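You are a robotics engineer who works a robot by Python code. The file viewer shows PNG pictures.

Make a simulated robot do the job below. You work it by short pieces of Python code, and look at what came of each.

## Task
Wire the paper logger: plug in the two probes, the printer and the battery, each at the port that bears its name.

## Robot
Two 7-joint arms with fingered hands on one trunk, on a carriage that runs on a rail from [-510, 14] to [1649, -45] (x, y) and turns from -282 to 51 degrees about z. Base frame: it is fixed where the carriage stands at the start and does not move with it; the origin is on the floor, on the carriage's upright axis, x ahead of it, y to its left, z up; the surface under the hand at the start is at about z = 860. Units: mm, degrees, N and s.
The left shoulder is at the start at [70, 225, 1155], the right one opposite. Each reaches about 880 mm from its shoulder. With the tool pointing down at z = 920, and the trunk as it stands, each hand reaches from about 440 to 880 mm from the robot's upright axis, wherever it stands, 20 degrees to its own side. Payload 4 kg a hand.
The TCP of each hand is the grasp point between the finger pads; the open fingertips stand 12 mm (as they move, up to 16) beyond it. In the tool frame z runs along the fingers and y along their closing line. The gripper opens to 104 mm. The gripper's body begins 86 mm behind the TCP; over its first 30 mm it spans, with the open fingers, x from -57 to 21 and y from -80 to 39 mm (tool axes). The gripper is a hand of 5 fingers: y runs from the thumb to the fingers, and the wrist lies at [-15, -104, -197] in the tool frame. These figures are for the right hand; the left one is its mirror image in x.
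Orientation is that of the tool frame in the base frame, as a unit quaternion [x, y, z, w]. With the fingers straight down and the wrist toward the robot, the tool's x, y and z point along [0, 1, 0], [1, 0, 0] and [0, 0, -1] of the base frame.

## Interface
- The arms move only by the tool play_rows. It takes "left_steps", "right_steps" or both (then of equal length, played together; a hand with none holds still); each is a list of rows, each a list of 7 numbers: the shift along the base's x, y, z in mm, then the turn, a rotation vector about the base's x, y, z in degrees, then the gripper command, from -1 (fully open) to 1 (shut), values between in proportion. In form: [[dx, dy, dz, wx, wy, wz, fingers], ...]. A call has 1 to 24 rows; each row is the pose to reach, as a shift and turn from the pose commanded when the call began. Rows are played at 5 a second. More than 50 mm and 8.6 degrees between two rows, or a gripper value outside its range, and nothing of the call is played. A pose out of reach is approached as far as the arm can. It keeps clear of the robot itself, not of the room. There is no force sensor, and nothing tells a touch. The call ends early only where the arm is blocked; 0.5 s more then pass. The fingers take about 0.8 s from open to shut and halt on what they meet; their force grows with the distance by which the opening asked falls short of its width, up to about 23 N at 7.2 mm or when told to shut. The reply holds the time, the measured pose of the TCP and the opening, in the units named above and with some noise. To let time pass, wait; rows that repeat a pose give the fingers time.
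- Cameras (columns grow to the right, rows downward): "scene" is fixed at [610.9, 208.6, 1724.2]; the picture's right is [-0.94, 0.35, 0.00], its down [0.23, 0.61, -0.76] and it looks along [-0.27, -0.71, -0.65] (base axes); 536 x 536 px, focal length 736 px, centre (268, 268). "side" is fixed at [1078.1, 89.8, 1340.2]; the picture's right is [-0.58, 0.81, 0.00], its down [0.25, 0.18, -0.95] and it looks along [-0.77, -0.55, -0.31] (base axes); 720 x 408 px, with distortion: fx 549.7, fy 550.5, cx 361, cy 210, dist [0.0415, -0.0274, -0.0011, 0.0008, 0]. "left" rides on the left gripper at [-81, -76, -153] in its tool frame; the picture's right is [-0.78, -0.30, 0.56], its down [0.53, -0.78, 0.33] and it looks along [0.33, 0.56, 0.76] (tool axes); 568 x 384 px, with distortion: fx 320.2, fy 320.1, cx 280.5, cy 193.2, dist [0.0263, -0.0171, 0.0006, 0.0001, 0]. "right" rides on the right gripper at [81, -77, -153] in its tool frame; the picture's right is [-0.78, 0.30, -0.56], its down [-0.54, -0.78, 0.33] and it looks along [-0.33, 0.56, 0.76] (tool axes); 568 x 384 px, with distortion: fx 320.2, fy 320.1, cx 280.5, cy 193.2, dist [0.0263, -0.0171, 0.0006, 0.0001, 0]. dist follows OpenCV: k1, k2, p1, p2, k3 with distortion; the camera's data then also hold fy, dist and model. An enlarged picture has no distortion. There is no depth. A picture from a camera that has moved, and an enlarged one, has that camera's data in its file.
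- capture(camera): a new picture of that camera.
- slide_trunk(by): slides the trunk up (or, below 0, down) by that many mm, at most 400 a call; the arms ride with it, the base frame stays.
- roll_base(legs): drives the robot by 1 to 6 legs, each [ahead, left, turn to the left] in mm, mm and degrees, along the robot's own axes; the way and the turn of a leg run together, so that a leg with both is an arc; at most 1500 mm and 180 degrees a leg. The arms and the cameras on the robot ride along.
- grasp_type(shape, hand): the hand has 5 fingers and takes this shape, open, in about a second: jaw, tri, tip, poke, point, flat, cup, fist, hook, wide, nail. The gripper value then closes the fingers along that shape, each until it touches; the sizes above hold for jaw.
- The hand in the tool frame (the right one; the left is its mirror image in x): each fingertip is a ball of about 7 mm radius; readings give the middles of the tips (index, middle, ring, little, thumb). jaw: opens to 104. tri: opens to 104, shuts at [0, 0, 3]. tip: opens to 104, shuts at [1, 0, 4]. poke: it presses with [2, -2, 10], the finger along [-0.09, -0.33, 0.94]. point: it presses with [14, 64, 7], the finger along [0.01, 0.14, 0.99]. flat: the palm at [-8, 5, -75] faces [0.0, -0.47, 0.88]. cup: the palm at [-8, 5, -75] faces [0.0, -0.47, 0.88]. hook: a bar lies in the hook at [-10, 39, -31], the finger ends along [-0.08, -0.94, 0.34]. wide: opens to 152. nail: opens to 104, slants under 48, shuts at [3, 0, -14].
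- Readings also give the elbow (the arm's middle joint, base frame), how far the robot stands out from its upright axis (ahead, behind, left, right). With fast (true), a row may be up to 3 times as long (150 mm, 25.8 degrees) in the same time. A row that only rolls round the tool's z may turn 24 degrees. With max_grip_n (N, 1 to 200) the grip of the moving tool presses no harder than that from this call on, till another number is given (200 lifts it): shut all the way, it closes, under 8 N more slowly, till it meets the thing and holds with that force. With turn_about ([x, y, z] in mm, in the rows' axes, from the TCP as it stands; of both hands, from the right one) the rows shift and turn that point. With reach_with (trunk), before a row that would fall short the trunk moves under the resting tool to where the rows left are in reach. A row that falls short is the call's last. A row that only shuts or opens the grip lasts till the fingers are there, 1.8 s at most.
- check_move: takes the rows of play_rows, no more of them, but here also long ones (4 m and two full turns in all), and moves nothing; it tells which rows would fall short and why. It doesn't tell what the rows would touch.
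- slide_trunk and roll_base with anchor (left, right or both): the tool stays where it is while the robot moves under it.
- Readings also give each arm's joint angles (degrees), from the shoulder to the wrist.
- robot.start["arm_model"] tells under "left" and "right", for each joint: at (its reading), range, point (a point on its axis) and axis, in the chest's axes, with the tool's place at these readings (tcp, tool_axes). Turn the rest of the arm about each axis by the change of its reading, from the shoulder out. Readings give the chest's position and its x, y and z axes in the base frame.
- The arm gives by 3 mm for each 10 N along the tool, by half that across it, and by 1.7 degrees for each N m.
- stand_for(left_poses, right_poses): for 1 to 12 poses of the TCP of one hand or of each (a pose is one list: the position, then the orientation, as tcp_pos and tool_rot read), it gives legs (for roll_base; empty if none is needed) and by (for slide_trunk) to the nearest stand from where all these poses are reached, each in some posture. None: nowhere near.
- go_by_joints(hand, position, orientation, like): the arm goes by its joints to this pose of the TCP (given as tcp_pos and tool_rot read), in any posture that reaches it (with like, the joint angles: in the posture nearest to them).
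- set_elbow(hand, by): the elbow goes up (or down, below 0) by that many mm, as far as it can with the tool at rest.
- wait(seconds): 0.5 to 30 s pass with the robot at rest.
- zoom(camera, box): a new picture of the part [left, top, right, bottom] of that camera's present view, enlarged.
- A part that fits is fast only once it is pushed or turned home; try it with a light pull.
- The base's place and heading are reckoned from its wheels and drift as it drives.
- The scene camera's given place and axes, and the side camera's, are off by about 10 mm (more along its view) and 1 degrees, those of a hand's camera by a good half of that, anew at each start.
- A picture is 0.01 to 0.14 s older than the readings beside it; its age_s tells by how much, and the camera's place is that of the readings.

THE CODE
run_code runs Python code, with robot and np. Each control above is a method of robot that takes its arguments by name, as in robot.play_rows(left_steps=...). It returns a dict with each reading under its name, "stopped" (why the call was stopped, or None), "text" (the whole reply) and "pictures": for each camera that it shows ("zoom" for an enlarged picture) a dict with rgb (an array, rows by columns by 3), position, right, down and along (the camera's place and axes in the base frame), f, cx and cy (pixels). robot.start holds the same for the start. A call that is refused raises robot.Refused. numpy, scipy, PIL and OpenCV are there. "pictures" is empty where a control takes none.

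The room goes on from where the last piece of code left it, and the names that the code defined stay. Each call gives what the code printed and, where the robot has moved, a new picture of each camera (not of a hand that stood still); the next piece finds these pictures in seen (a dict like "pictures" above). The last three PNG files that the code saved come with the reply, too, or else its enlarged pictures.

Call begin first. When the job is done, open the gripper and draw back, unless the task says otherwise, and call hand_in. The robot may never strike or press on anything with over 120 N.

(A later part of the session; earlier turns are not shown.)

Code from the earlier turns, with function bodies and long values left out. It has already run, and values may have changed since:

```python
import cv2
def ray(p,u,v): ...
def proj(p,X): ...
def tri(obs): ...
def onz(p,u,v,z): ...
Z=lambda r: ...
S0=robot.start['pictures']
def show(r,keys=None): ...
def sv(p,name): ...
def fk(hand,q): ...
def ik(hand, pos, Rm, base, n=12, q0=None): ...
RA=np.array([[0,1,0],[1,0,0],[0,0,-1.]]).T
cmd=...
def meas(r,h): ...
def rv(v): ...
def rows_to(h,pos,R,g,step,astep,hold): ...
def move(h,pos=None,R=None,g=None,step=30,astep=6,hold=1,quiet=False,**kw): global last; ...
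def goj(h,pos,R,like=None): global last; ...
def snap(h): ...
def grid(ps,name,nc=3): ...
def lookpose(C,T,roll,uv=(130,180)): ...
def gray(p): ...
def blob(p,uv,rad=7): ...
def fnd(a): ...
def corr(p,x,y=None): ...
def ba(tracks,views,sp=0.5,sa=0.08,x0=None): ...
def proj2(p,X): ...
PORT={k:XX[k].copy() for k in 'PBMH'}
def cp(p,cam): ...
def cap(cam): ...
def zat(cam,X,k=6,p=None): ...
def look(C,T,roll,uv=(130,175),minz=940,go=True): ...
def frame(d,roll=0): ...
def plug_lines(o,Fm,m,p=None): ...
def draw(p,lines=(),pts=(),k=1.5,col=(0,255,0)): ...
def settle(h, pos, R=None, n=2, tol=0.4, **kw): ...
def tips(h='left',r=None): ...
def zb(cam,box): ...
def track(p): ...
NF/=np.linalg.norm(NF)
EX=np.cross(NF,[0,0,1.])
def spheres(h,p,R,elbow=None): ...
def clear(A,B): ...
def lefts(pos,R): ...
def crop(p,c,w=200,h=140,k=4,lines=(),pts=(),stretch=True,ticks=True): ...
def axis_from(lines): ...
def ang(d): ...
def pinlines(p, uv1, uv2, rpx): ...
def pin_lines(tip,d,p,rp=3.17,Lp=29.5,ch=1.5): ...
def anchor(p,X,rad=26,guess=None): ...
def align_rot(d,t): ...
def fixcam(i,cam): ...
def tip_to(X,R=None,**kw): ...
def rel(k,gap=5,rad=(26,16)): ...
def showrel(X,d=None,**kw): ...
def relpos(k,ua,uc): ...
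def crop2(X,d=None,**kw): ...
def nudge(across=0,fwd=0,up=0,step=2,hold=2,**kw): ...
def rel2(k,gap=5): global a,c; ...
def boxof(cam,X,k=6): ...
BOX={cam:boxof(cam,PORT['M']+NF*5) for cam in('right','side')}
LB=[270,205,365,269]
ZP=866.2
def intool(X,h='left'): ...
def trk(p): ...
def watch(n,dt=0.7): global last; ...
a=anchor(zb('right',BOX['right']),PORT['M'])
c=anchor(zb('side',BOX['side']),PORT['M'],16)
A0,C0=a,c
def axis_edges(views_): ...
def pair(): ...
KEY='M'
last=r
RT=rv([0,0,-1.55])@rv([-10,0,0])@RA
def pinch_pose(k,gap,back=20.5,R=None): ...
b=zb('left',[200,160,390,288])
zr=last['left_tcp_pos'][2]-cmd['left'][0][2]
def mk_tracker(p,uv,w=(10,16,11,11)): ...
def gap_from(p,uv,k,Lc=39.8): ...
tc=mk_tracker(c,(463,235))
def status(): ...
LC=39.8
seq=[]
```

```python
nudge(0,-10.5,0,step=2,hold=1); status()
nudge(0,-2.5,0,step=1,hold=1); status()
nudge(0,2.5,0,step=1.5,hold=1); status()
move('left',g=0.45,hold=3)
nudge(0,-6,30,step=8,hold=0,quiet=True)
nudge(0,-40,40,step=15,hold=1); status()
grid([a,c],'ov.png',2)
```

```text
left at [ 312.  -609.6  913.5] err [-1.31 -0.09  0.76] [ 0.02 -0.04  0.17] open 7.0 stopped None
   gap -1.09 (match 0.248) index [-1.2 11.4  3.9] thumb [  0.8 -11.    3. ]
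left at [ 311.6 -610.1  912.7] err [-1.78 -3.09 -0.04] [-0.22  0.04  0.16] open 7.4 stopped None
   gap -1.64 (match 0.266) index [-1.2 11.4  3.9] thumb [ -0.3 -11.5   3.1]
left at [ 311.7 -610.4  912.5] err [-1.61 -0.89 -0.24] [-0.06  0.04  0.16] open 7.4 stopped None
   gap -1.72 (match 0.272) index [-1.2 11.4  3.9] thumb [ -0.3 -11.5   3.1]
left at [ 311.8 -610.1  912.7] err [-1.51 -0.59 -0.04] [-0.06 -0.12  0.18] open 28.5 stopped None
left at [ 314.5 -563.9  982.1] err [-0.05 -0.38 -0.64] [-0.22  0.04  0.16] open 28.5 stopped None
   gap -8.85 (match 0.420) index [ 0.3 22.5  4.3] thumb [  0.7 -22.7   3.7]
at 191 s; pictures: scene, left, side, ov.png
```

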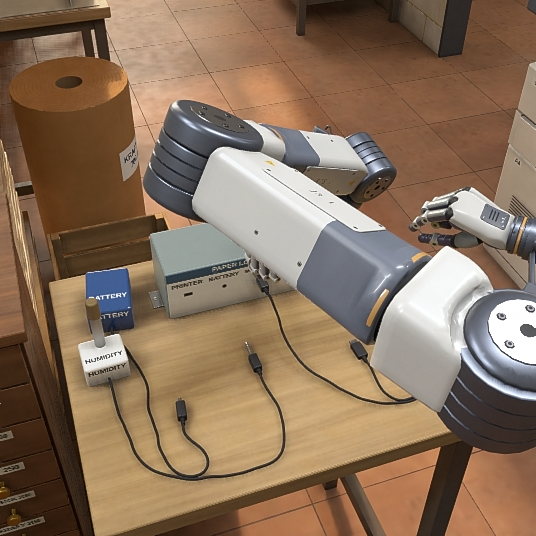

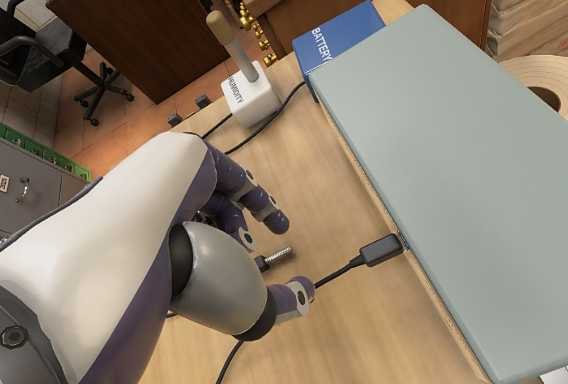

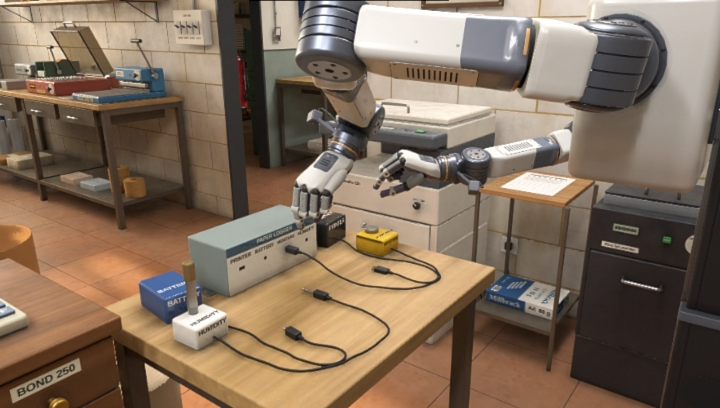

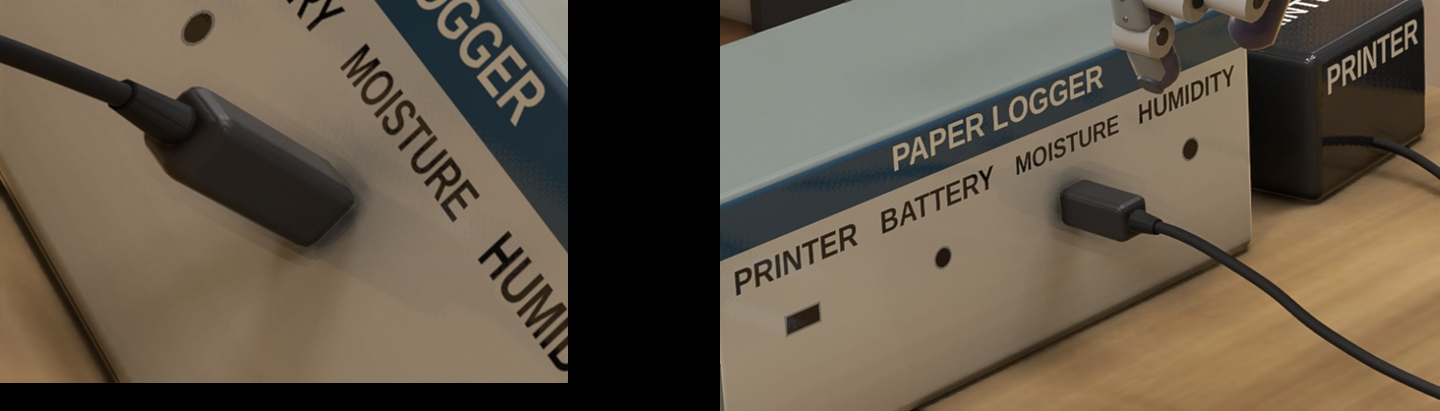

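```python
bM=zat('left',PORT['M']+NF*12,5)
sc=cp(S0['scene'],'scene')
def clen(pts): 
    P=np.array([onz(sc,*p,861.5) for p in pts]); return P,np.linalg.norm(np.diff(P,axis=0),axis=1).sum()
for n,pts in [('hum',[(112,392),(118,415),(135,455),(165,474),(200,477),(250,470),(280,452),(285,425),(272,395),(260,375)]),('bat',[(125,340),(140,365),(149,395),(158,440),(175,470),(195,475),(208,462),(198,442),(183,422)]),('prn',[(360,280),(364,310),(390,335),(418,360),(428,385),(415,402),(392,392),(370,365)])]:
    P,L=clen(pts); print(n,round(L)); print(P[:,:2].round(0).tolist())
move('left',(366,-490,945),RT,g=0.45,hold=2)
b=zat('left',(368,-503,866),3.5)
grid([bM,crop(b,(284,191),560,380,1.5)],'ov.png',2)
```

```text
hum 479
[[584.0, -518.0], [584.0, -473.0], [576.0, -399.0], [546.0, -356.0], [504.0, -335.0], [438.0, -322.0], [391.0, -334.0], [368.0, -374.0], [366.0, -430.0], [369.0, -472.0]]
bat 390
[[543.0, -614.0], [533.0, -555.0], [534.0, -493.0], [541.0, -411.0], [532.0, -357.0], [509.0, -340.0], [487.0, -353.0], [490.0, -389.0], [501.0, -429.0]]
prn 389
[[135.0, -612.0], [161.0, -543.0], [148.0, -477.0], [132.0, -415.0], [143.0, -367.0], [176.0, -345.0], [199.0, -374.0], [206.0, -432.0]]
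left at [ 365.7 -490.4  943.2] err [-0.3 -0.4 -1.8] [-0.06 -0.12  0.18] open 28.5 stopped None
at 193 s; pictures: scene, left, side, ov.png
```

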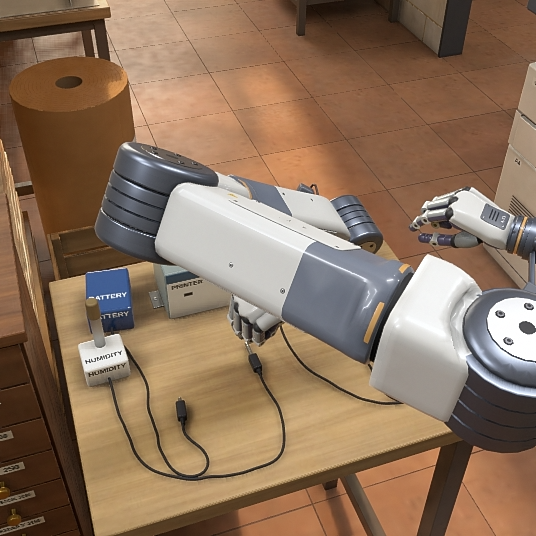

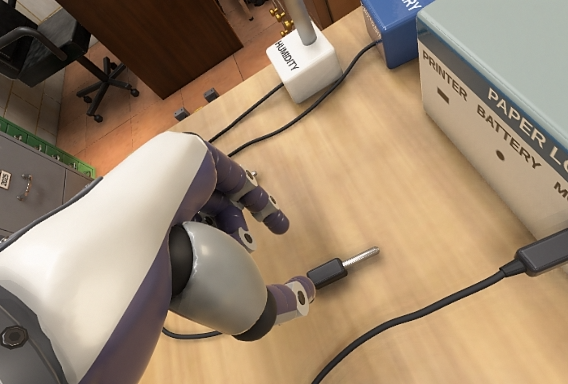

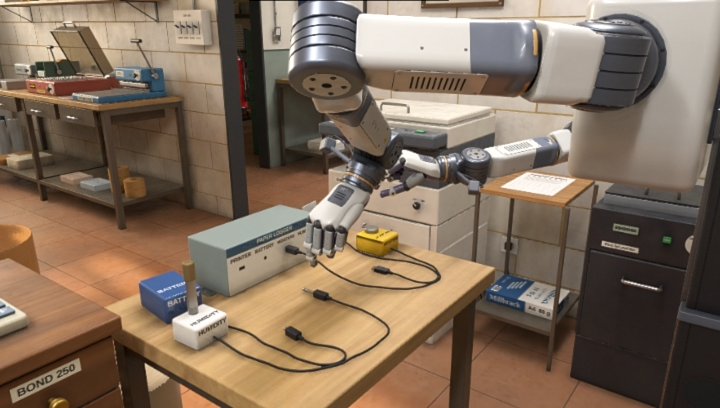

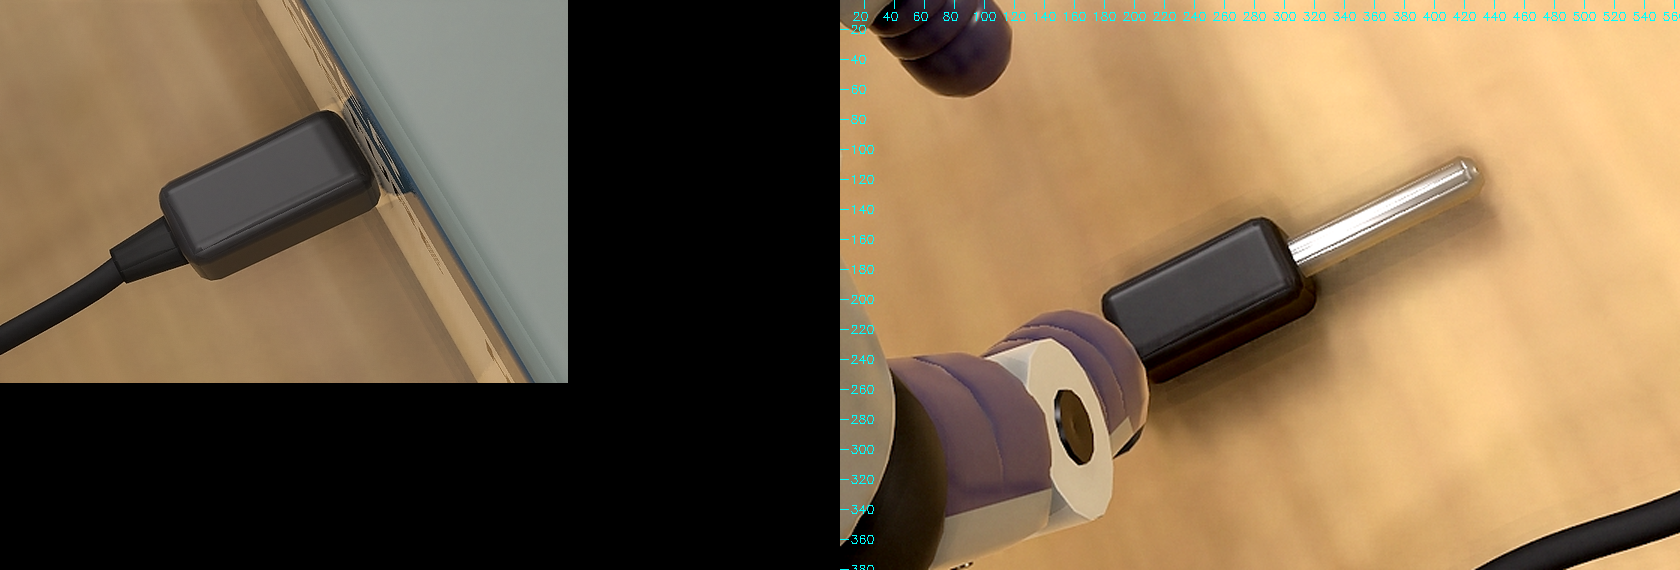

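```python
zr=last['left_tcp_pos'][2]-cmd['left'][0][2]; dr=np.array(last['left_tcp_pos'])-cmd['left'][0]
tp,bs=[onz(b,*uv,ZP+zr)-dr for uv in[(428,116),(308,174)]]; print(tp,bs,np.linalg.norm(tp-bs))
bs=(bs+np.array([368.3,-509.5,ZP]))/2
d=np.array([0.0,-1,0]); yaw=np.degrees(np.arctan2((tp-bs)[0],-(tp-bs)[1])); print(yaw,bs)
TILT=-10
RG=rv([0,0,-0.3])@rv([TILT,0,0])@RA
gp=bs-d*18.0; gp[2]=871.2; print(gp)
move('left',gp+[0,0,25],RG,step=12,hold=1,quiet=True)
move('left',gp,step=5,hold=2)
b0=zb('left',[200,160,390,288]); c=zat('side',gp,6)
grid([b0,c],'ov.png',2)
```

```text
[ 369.5  -538.02  866.2 ] [ 370.   -508.71  866.2 ] 29.316780049961466
0.6965053111505229 [ 369.15 -509.11  866.2 ]
[ 369.15 -491.11  871.2 ]
left at [ 367.2 -491.9  871.8] err [-1.95 -0.79  0.6 ] [-0.14 -0.1   0.06] open 28.6 stopped None
at 196 s; pictures: scene, left, side, ov.png
```

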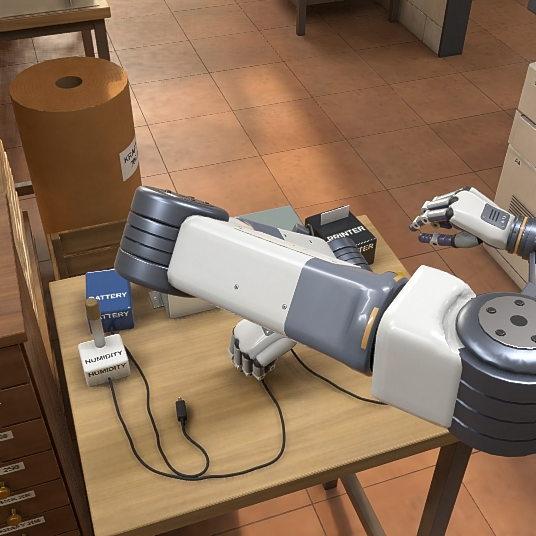

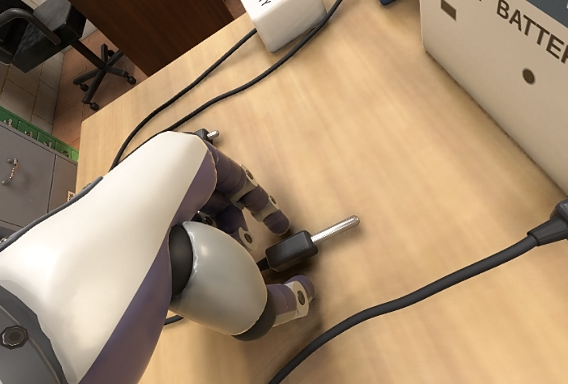

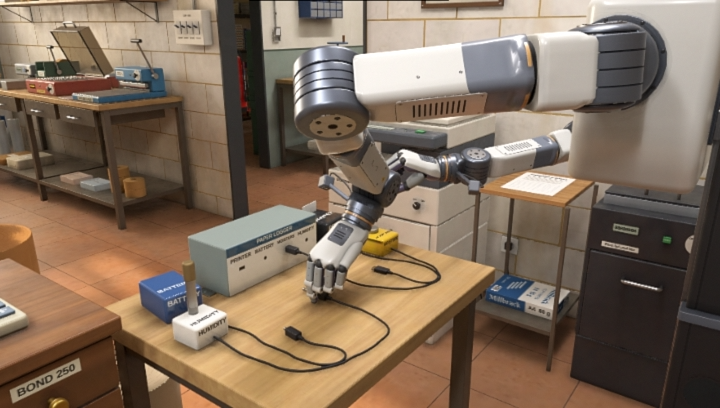

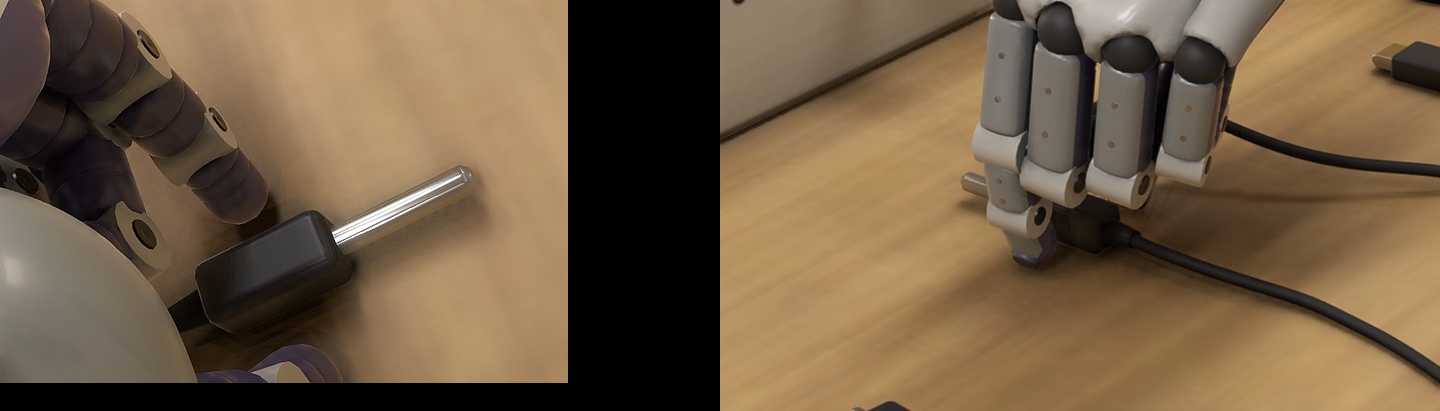

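```python
zr=last['left_tcp_pos'][2]-cmd['left'][0][2]
print('base in tool',intool(onz(b0,338,240,ZP+zr)),'tip',intool(onz(b0,474,176,ZP+zr)))
move('left',g=1.0,hold=5,max_grip_n=200); print(last['left_fingertips'])
b1=zb('left',[200,160,390,288])
ims=[zb('left',LB)]; g0=gray(ims[0]); T=g0[45:145,440:550]
def trk(p):
    m=cv2.matchTemplate(gray(p),T,cv2.TM_CCOEFF_NORMED); _,s,_,l=cv2.minMaxLoc(m); return (l[0]-440,l[1]-45,round(s,2))
move('left',cmd['left'][0]+[0,0,45],step=8,hold=1)
watch(6)
b2=zb('left',[200,160,390,288]); c=zat('side',cmd['left'][0],6)
grid([b1,b2,c],'ov.png',2)
```

```text
base in tool [-15.67   1.86   7.89] tip [-44.8    1.13  13.09]
left at [ 367.9 -492.6  871.9] err [-1.25 -1.49  0.7 ] [0.02 0.06 0.05] open 10.7 stopped None
[[-1.9, 10.4, 4.6], [7.7, -2.9, -54.2], [24.8, -6.8, -62.4], [35.8, -7.9, -67.9], [0.1, -15.1, 2.3]]
left at [ 368.8 -491.8  914.6] err [-0.35 -0.69 -1.6 ] [-0.14 -0.1   0.06] open 10.9 stopped None
199.9 (-7, -5, 0.9) [-0.4  9.4  3.9] [  7.8  -2.4 -57.7] [ 24.6  -5.2 -64.6] [  0.1 -15.1   2.3] 10.9
200.6 (-7, -5, 0.91) [-0.4  9.4  3.9] [  7.8  -2.4 -57.7] [ 24.6  -5.2 -64.6] [  0.1 -15.1   2.3] 10.9
201.3 (-7, -5, 0.91) [-0.4  9.4  3.9] [  7.8  -2.4 -57.7] [ 24.6  -5.2 -64.6] [  0.1 -15.1   2.3] 10.9
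202.0 (-7, -5, 0.91) [-0.4  9.4  3.9] [  7.8  -2.4 -57.7] [ 24.6  -5.2 -64.6] [  0.1 -15.1   2.3] 10.9
202.7 (-7, -5, 0.91) [-0.4  9.4  3.9] [  7.8  -2.4 -57.7] [ 24.6  -5.2 -64.6] [  0.1 -15.1   2.3] 10.9
203.4 (-7, -5, 0.91) [-0.4  9.4  3.9] [  7.8  -2.4 -57.7] [ 24.6  -5.2 -64.6] [  0.1 -15.1   2.3] 10.9
at 203 s; pictures: scene, left, side, ov.png
```

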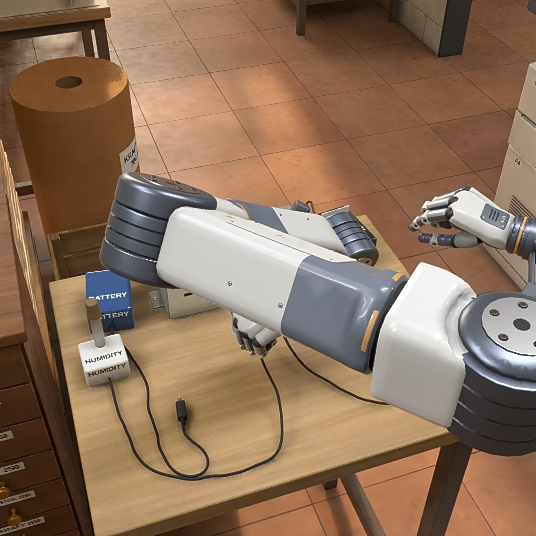

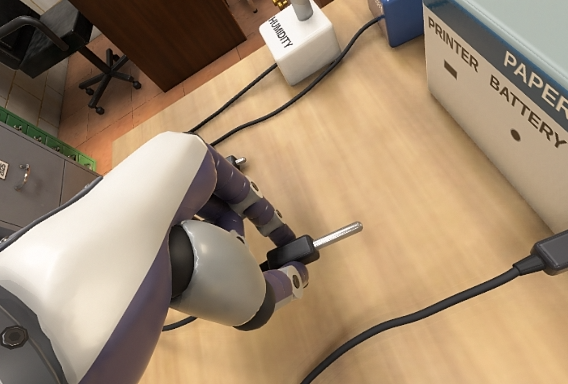

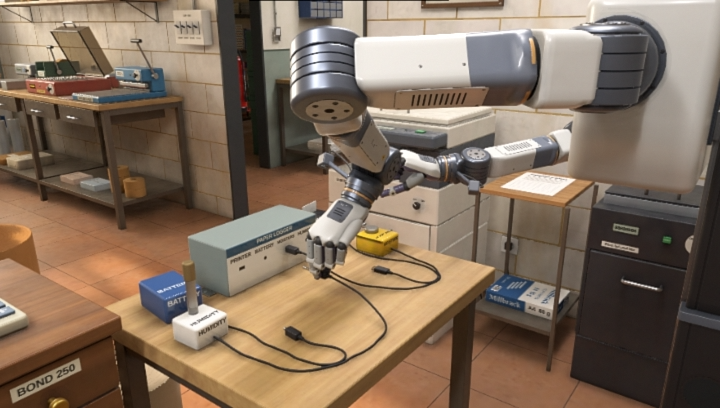

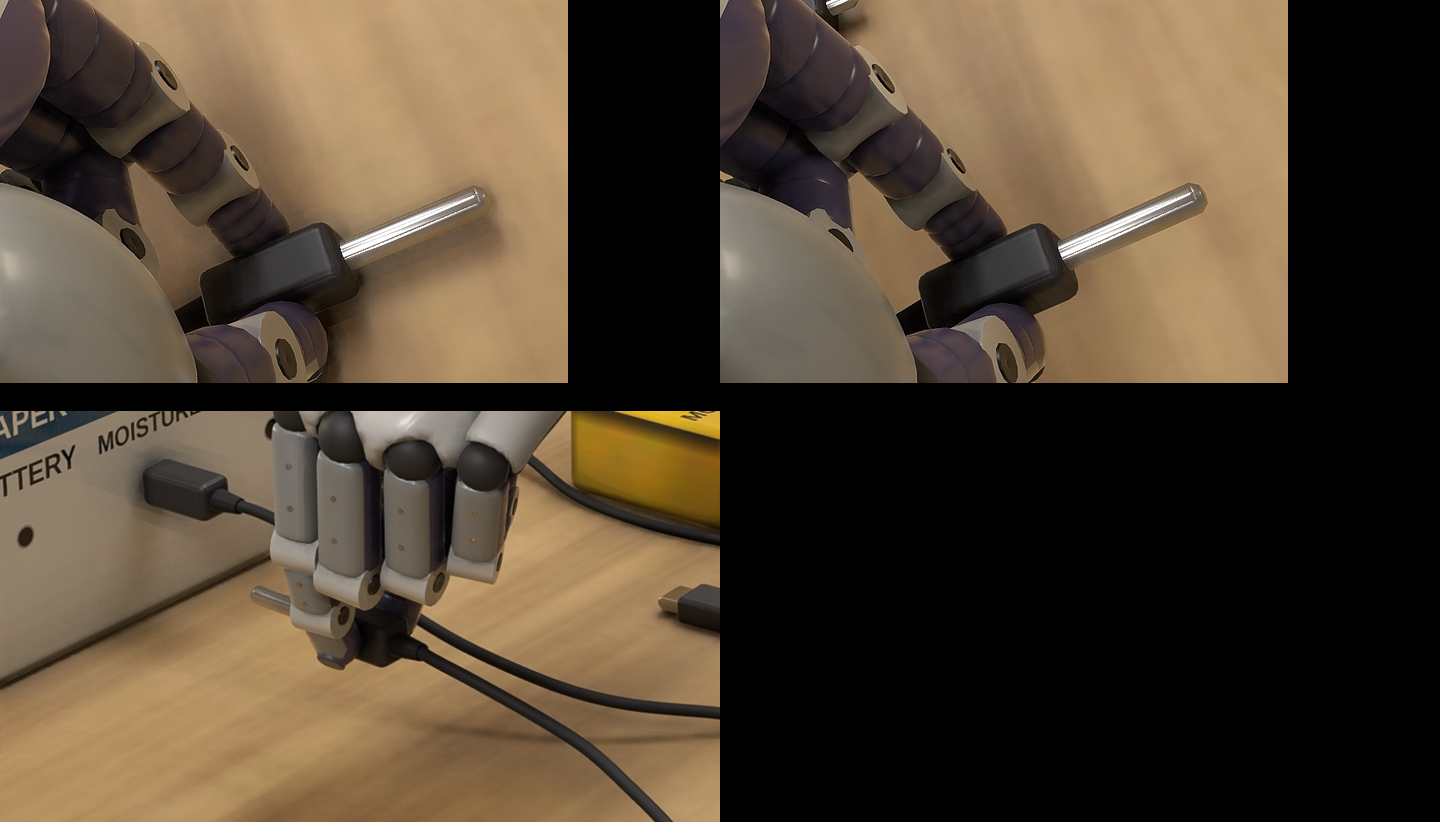

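```python
KEY='H'
S=spheres('right',*cmd['right'])
for gap in(70,17): print(clear(S,lefts(PORT['H']+NF*gap+[0,0,5],RT)))
look((-10,-375,1010),(240,-615,909),-45,uv=(100,160),minz=925)
S=spheres('right',*cmd['right'])
for gap in(70,17): print(clear(S,lefts(PORT['H']+NF*gap+[0,0,5],RT)))
move('left',[330,-500,940],RT,step=12,hold=0,quiet=True)
move('left',[258,-520,935],RT,step=12,hold=0,quiet=True)
move('left',PORT['H']+NF*(46+22)+[1.5,0,5],RT,step=10,hold=3); print(trk(zb('left',LB)))
def setup(k):
    global BOX,A0,C0,a,c,b
    BOX={cam:boxof(cam,PORT[k]+NF*14) for cam in('right','side')}
    a=anchor(zb('right',BOX['right']),PORT[k],28); c=anchor(zb('side',BOX['side']),PORT[k],16); A0,C0=a,c; b=zb('left',LB)
setup('H')
grid([a,c,b],'ov.png',2)
```

```text
38.0721000055666
33.767252140500744
tcp [  35. -558.  990.] minz 927.0 wrist [-113. -397. 1036.] [ 45.  49. -80. 110. 118.  24. -74.]
right at [  32.7 -557.6  988.6] err [-1.9   0.46 -1.41] [0.04 0.05 0.15] open 8.4 stopped None
61.13310055364215
58.406462143636986
left at [ 256.4 -559.7  913.9] err [-0.07 -2.05 -0.52] [ 0.02 -0.05  0.01] open 10.9 stopped None
(-1, 18, 0.87)
right hole at [357.92 224.03] shift [ 6.52 -1.12]
side hole at [332.19 196.51] shift [0.11 0.12]
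at 210 s; pictures: scene, right, left, side, ov.png
```

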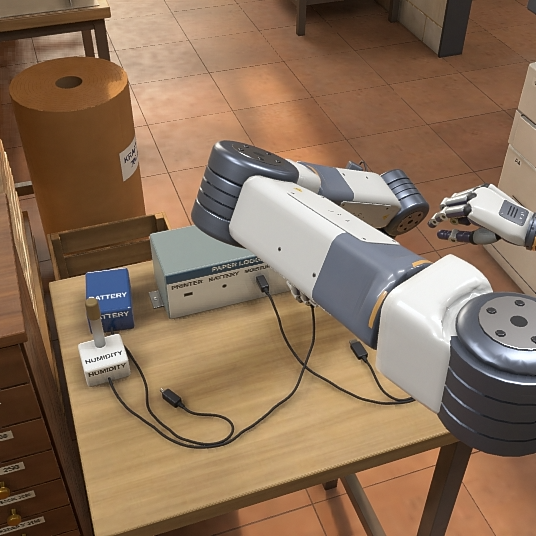

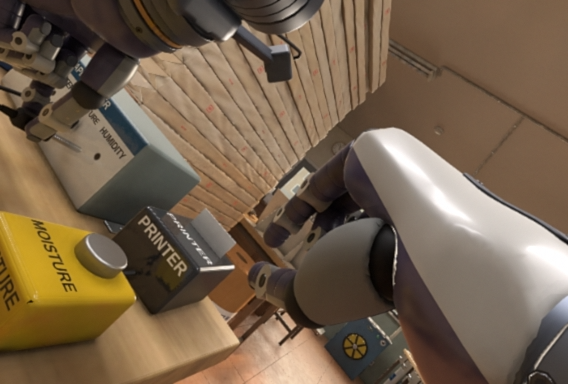

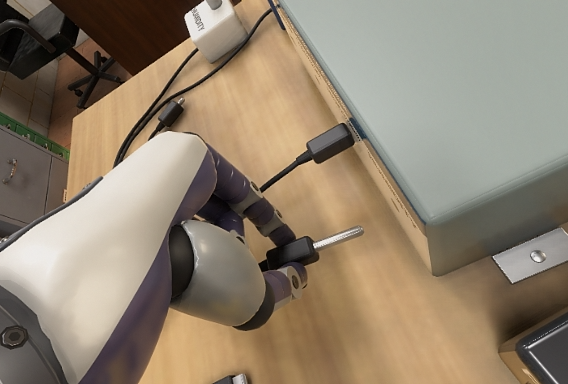

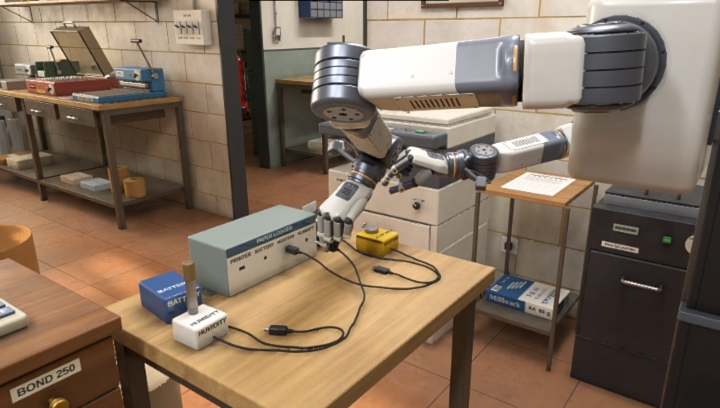

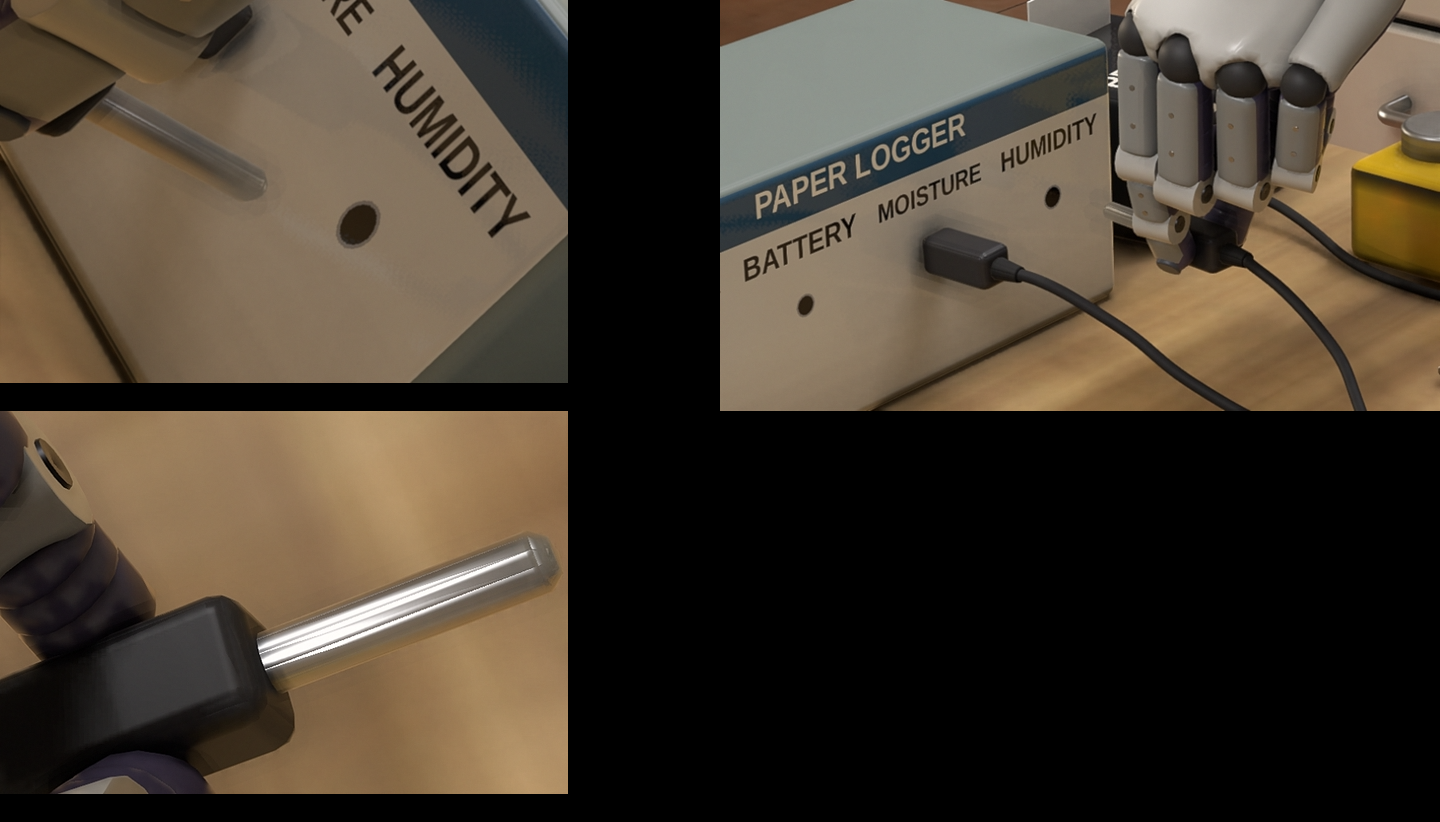

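```python
grid([crop(a,(180,150),240,170,3.5),crop(b,(398,195),340,240,2.5),crop(c,(430,220),210,120,4)],'ov.png',2)
```

```text
at 210 s; pictures: ov.png
```

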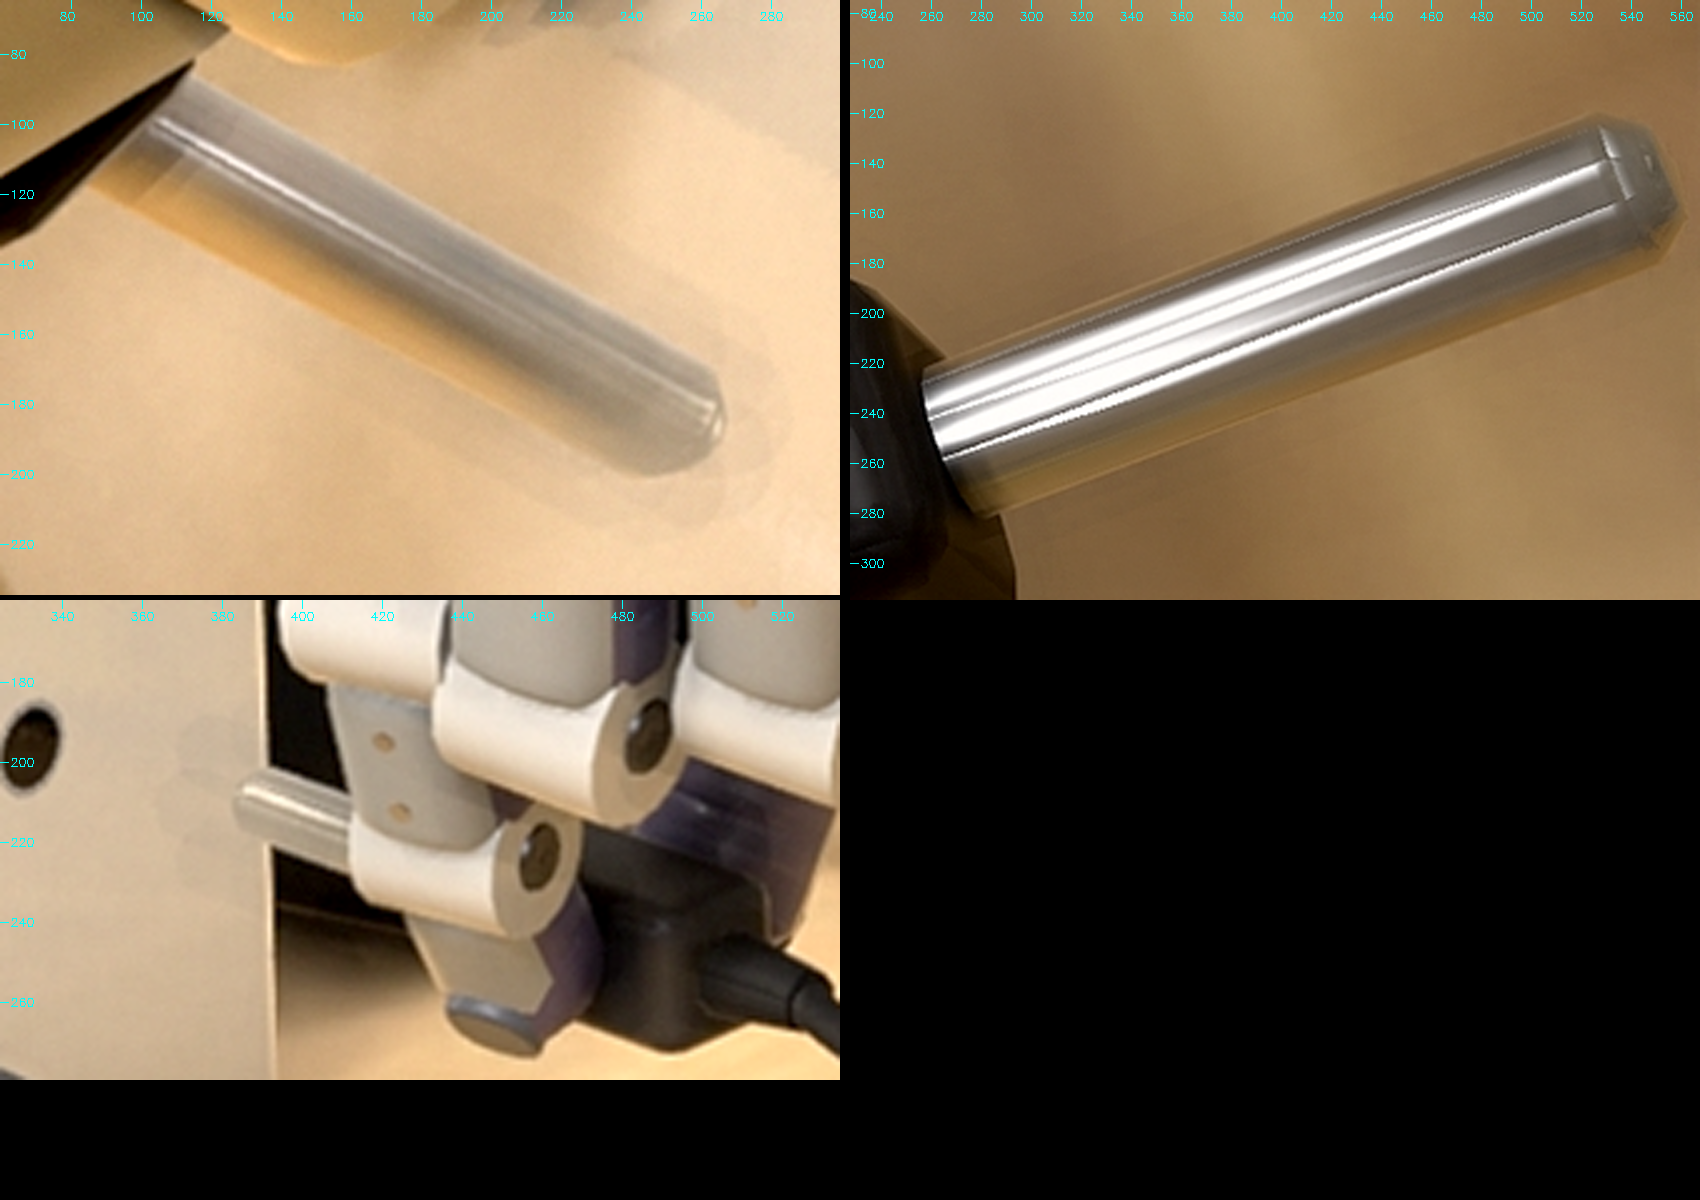

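```python
d=axis_edges([(a,[(116,86),(261,168.5)],[(85,118),(238,199)]),(b,[(266,217),(526,120)],[(286,281),(551,180)])]); print(ang(d))
d2=axis_edges([(a,[(116,86),(261,168.5)],[(85,118),(238,199)]),(c,[(387,210.5),(527,259.5)],[(387,210.5),(527,259.5)])]); print(ang(d2))
print(tri([(a,258,187),(b,553,143)]))
tip=relpos('H',(258,187),(386.5,210.5))
TT=cmd['left'][1].T@(tip-cmd['left'][0]); print(TT)
dd=(d+d2)/np.linalg.norm(d+d2)
Rn=align_rot(dd,-NF)@cmd['left'][1]
tip_to(PORT['H']+NF*4,Rn,step=5,astep=2,hold=2)
rel2('H'); showrel(PORT['H']+NF*4)
```

```text
yaw -5.9 pitch 0.3
yaw -4.8 pitch -0.1
(array([ 248.73, -603.88,  908.73]), [0.8, 0.8])
tip - port: across -3.86 gap 21.81 up -1.01 [0.4, 0.4]
[-44.48  -5.35  13.94]
left at [ 255.  -575.5  915.5] err [-0.49 -0.35 -0.  ] [ 0.08 -0.07 -0.01] open 10.9 stopped None
at 211 s; pictures: scene, left, side, ov.png
```

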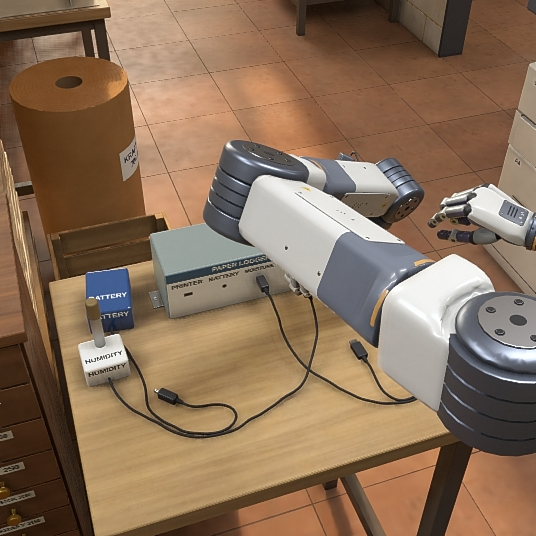

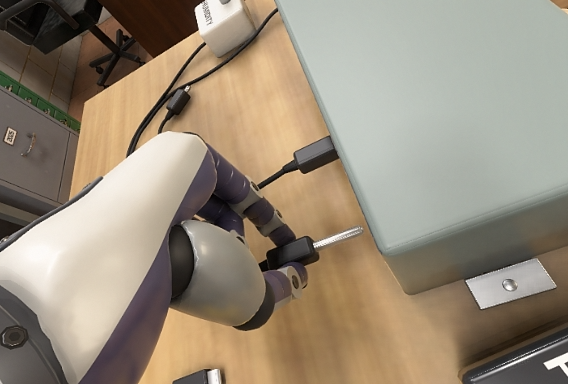

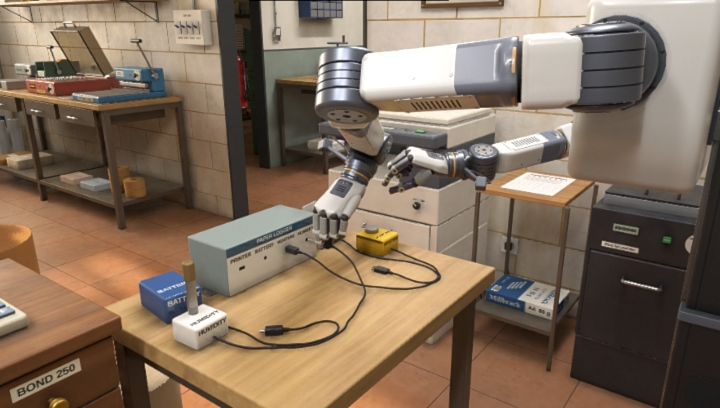

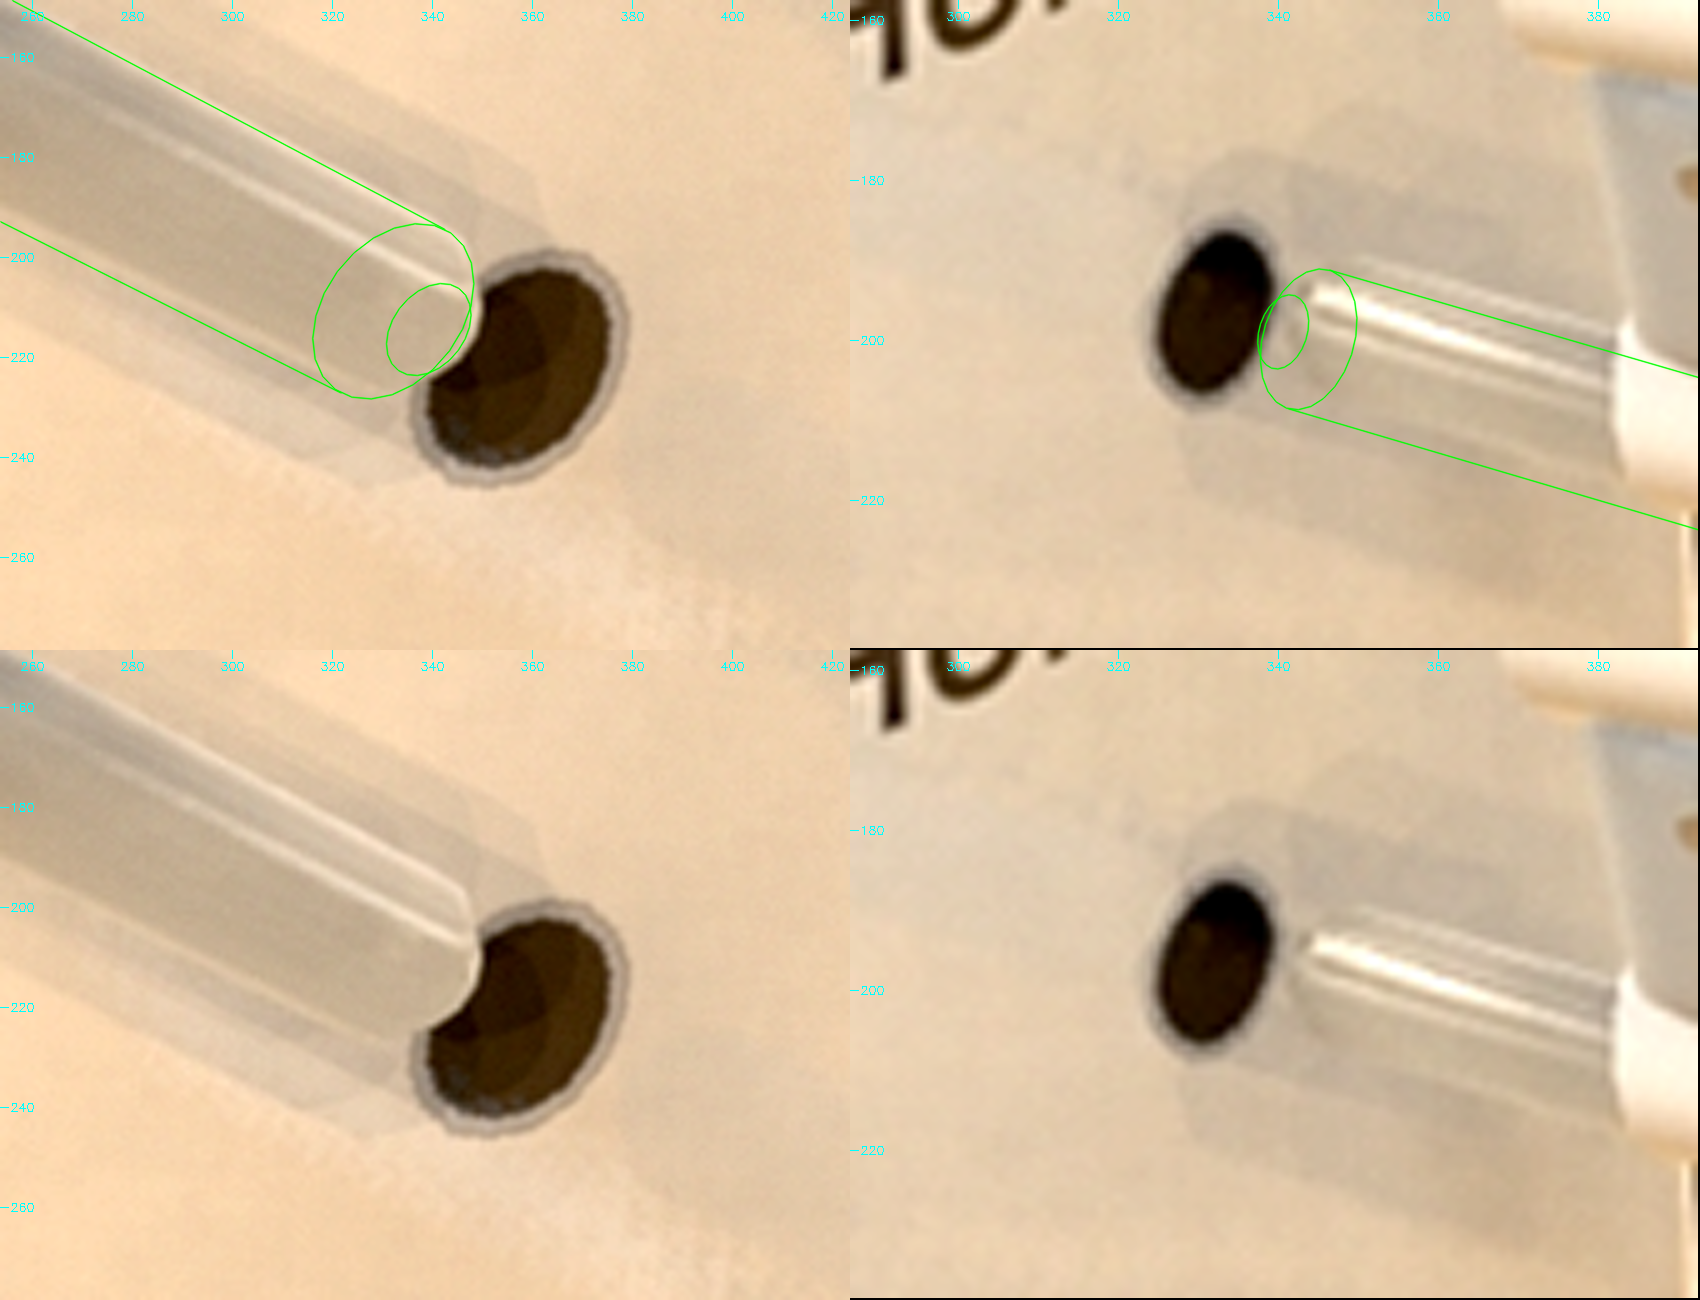

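```python
X=relpos('H',(341,213.5),(345,197.5)); e=X-PORT['H']
nudge(-(e@EX)+0.3,e@NF-1.0,-e[2],step=1.5)
rel2('H'); showrel(PORT['H']+NF*1.0)
```

```text
tip - port: across -1.15 gap 4.98 up 0.58 [0.2, 0.2]
left at [ 255.6 -579.5  913.6] err [-1.23 -0.34 -1.32] [ 0.08 -0.07 -0.09] open 10.9 stopped None
at 212 s; pictures: scene, left, side, ov.png
```

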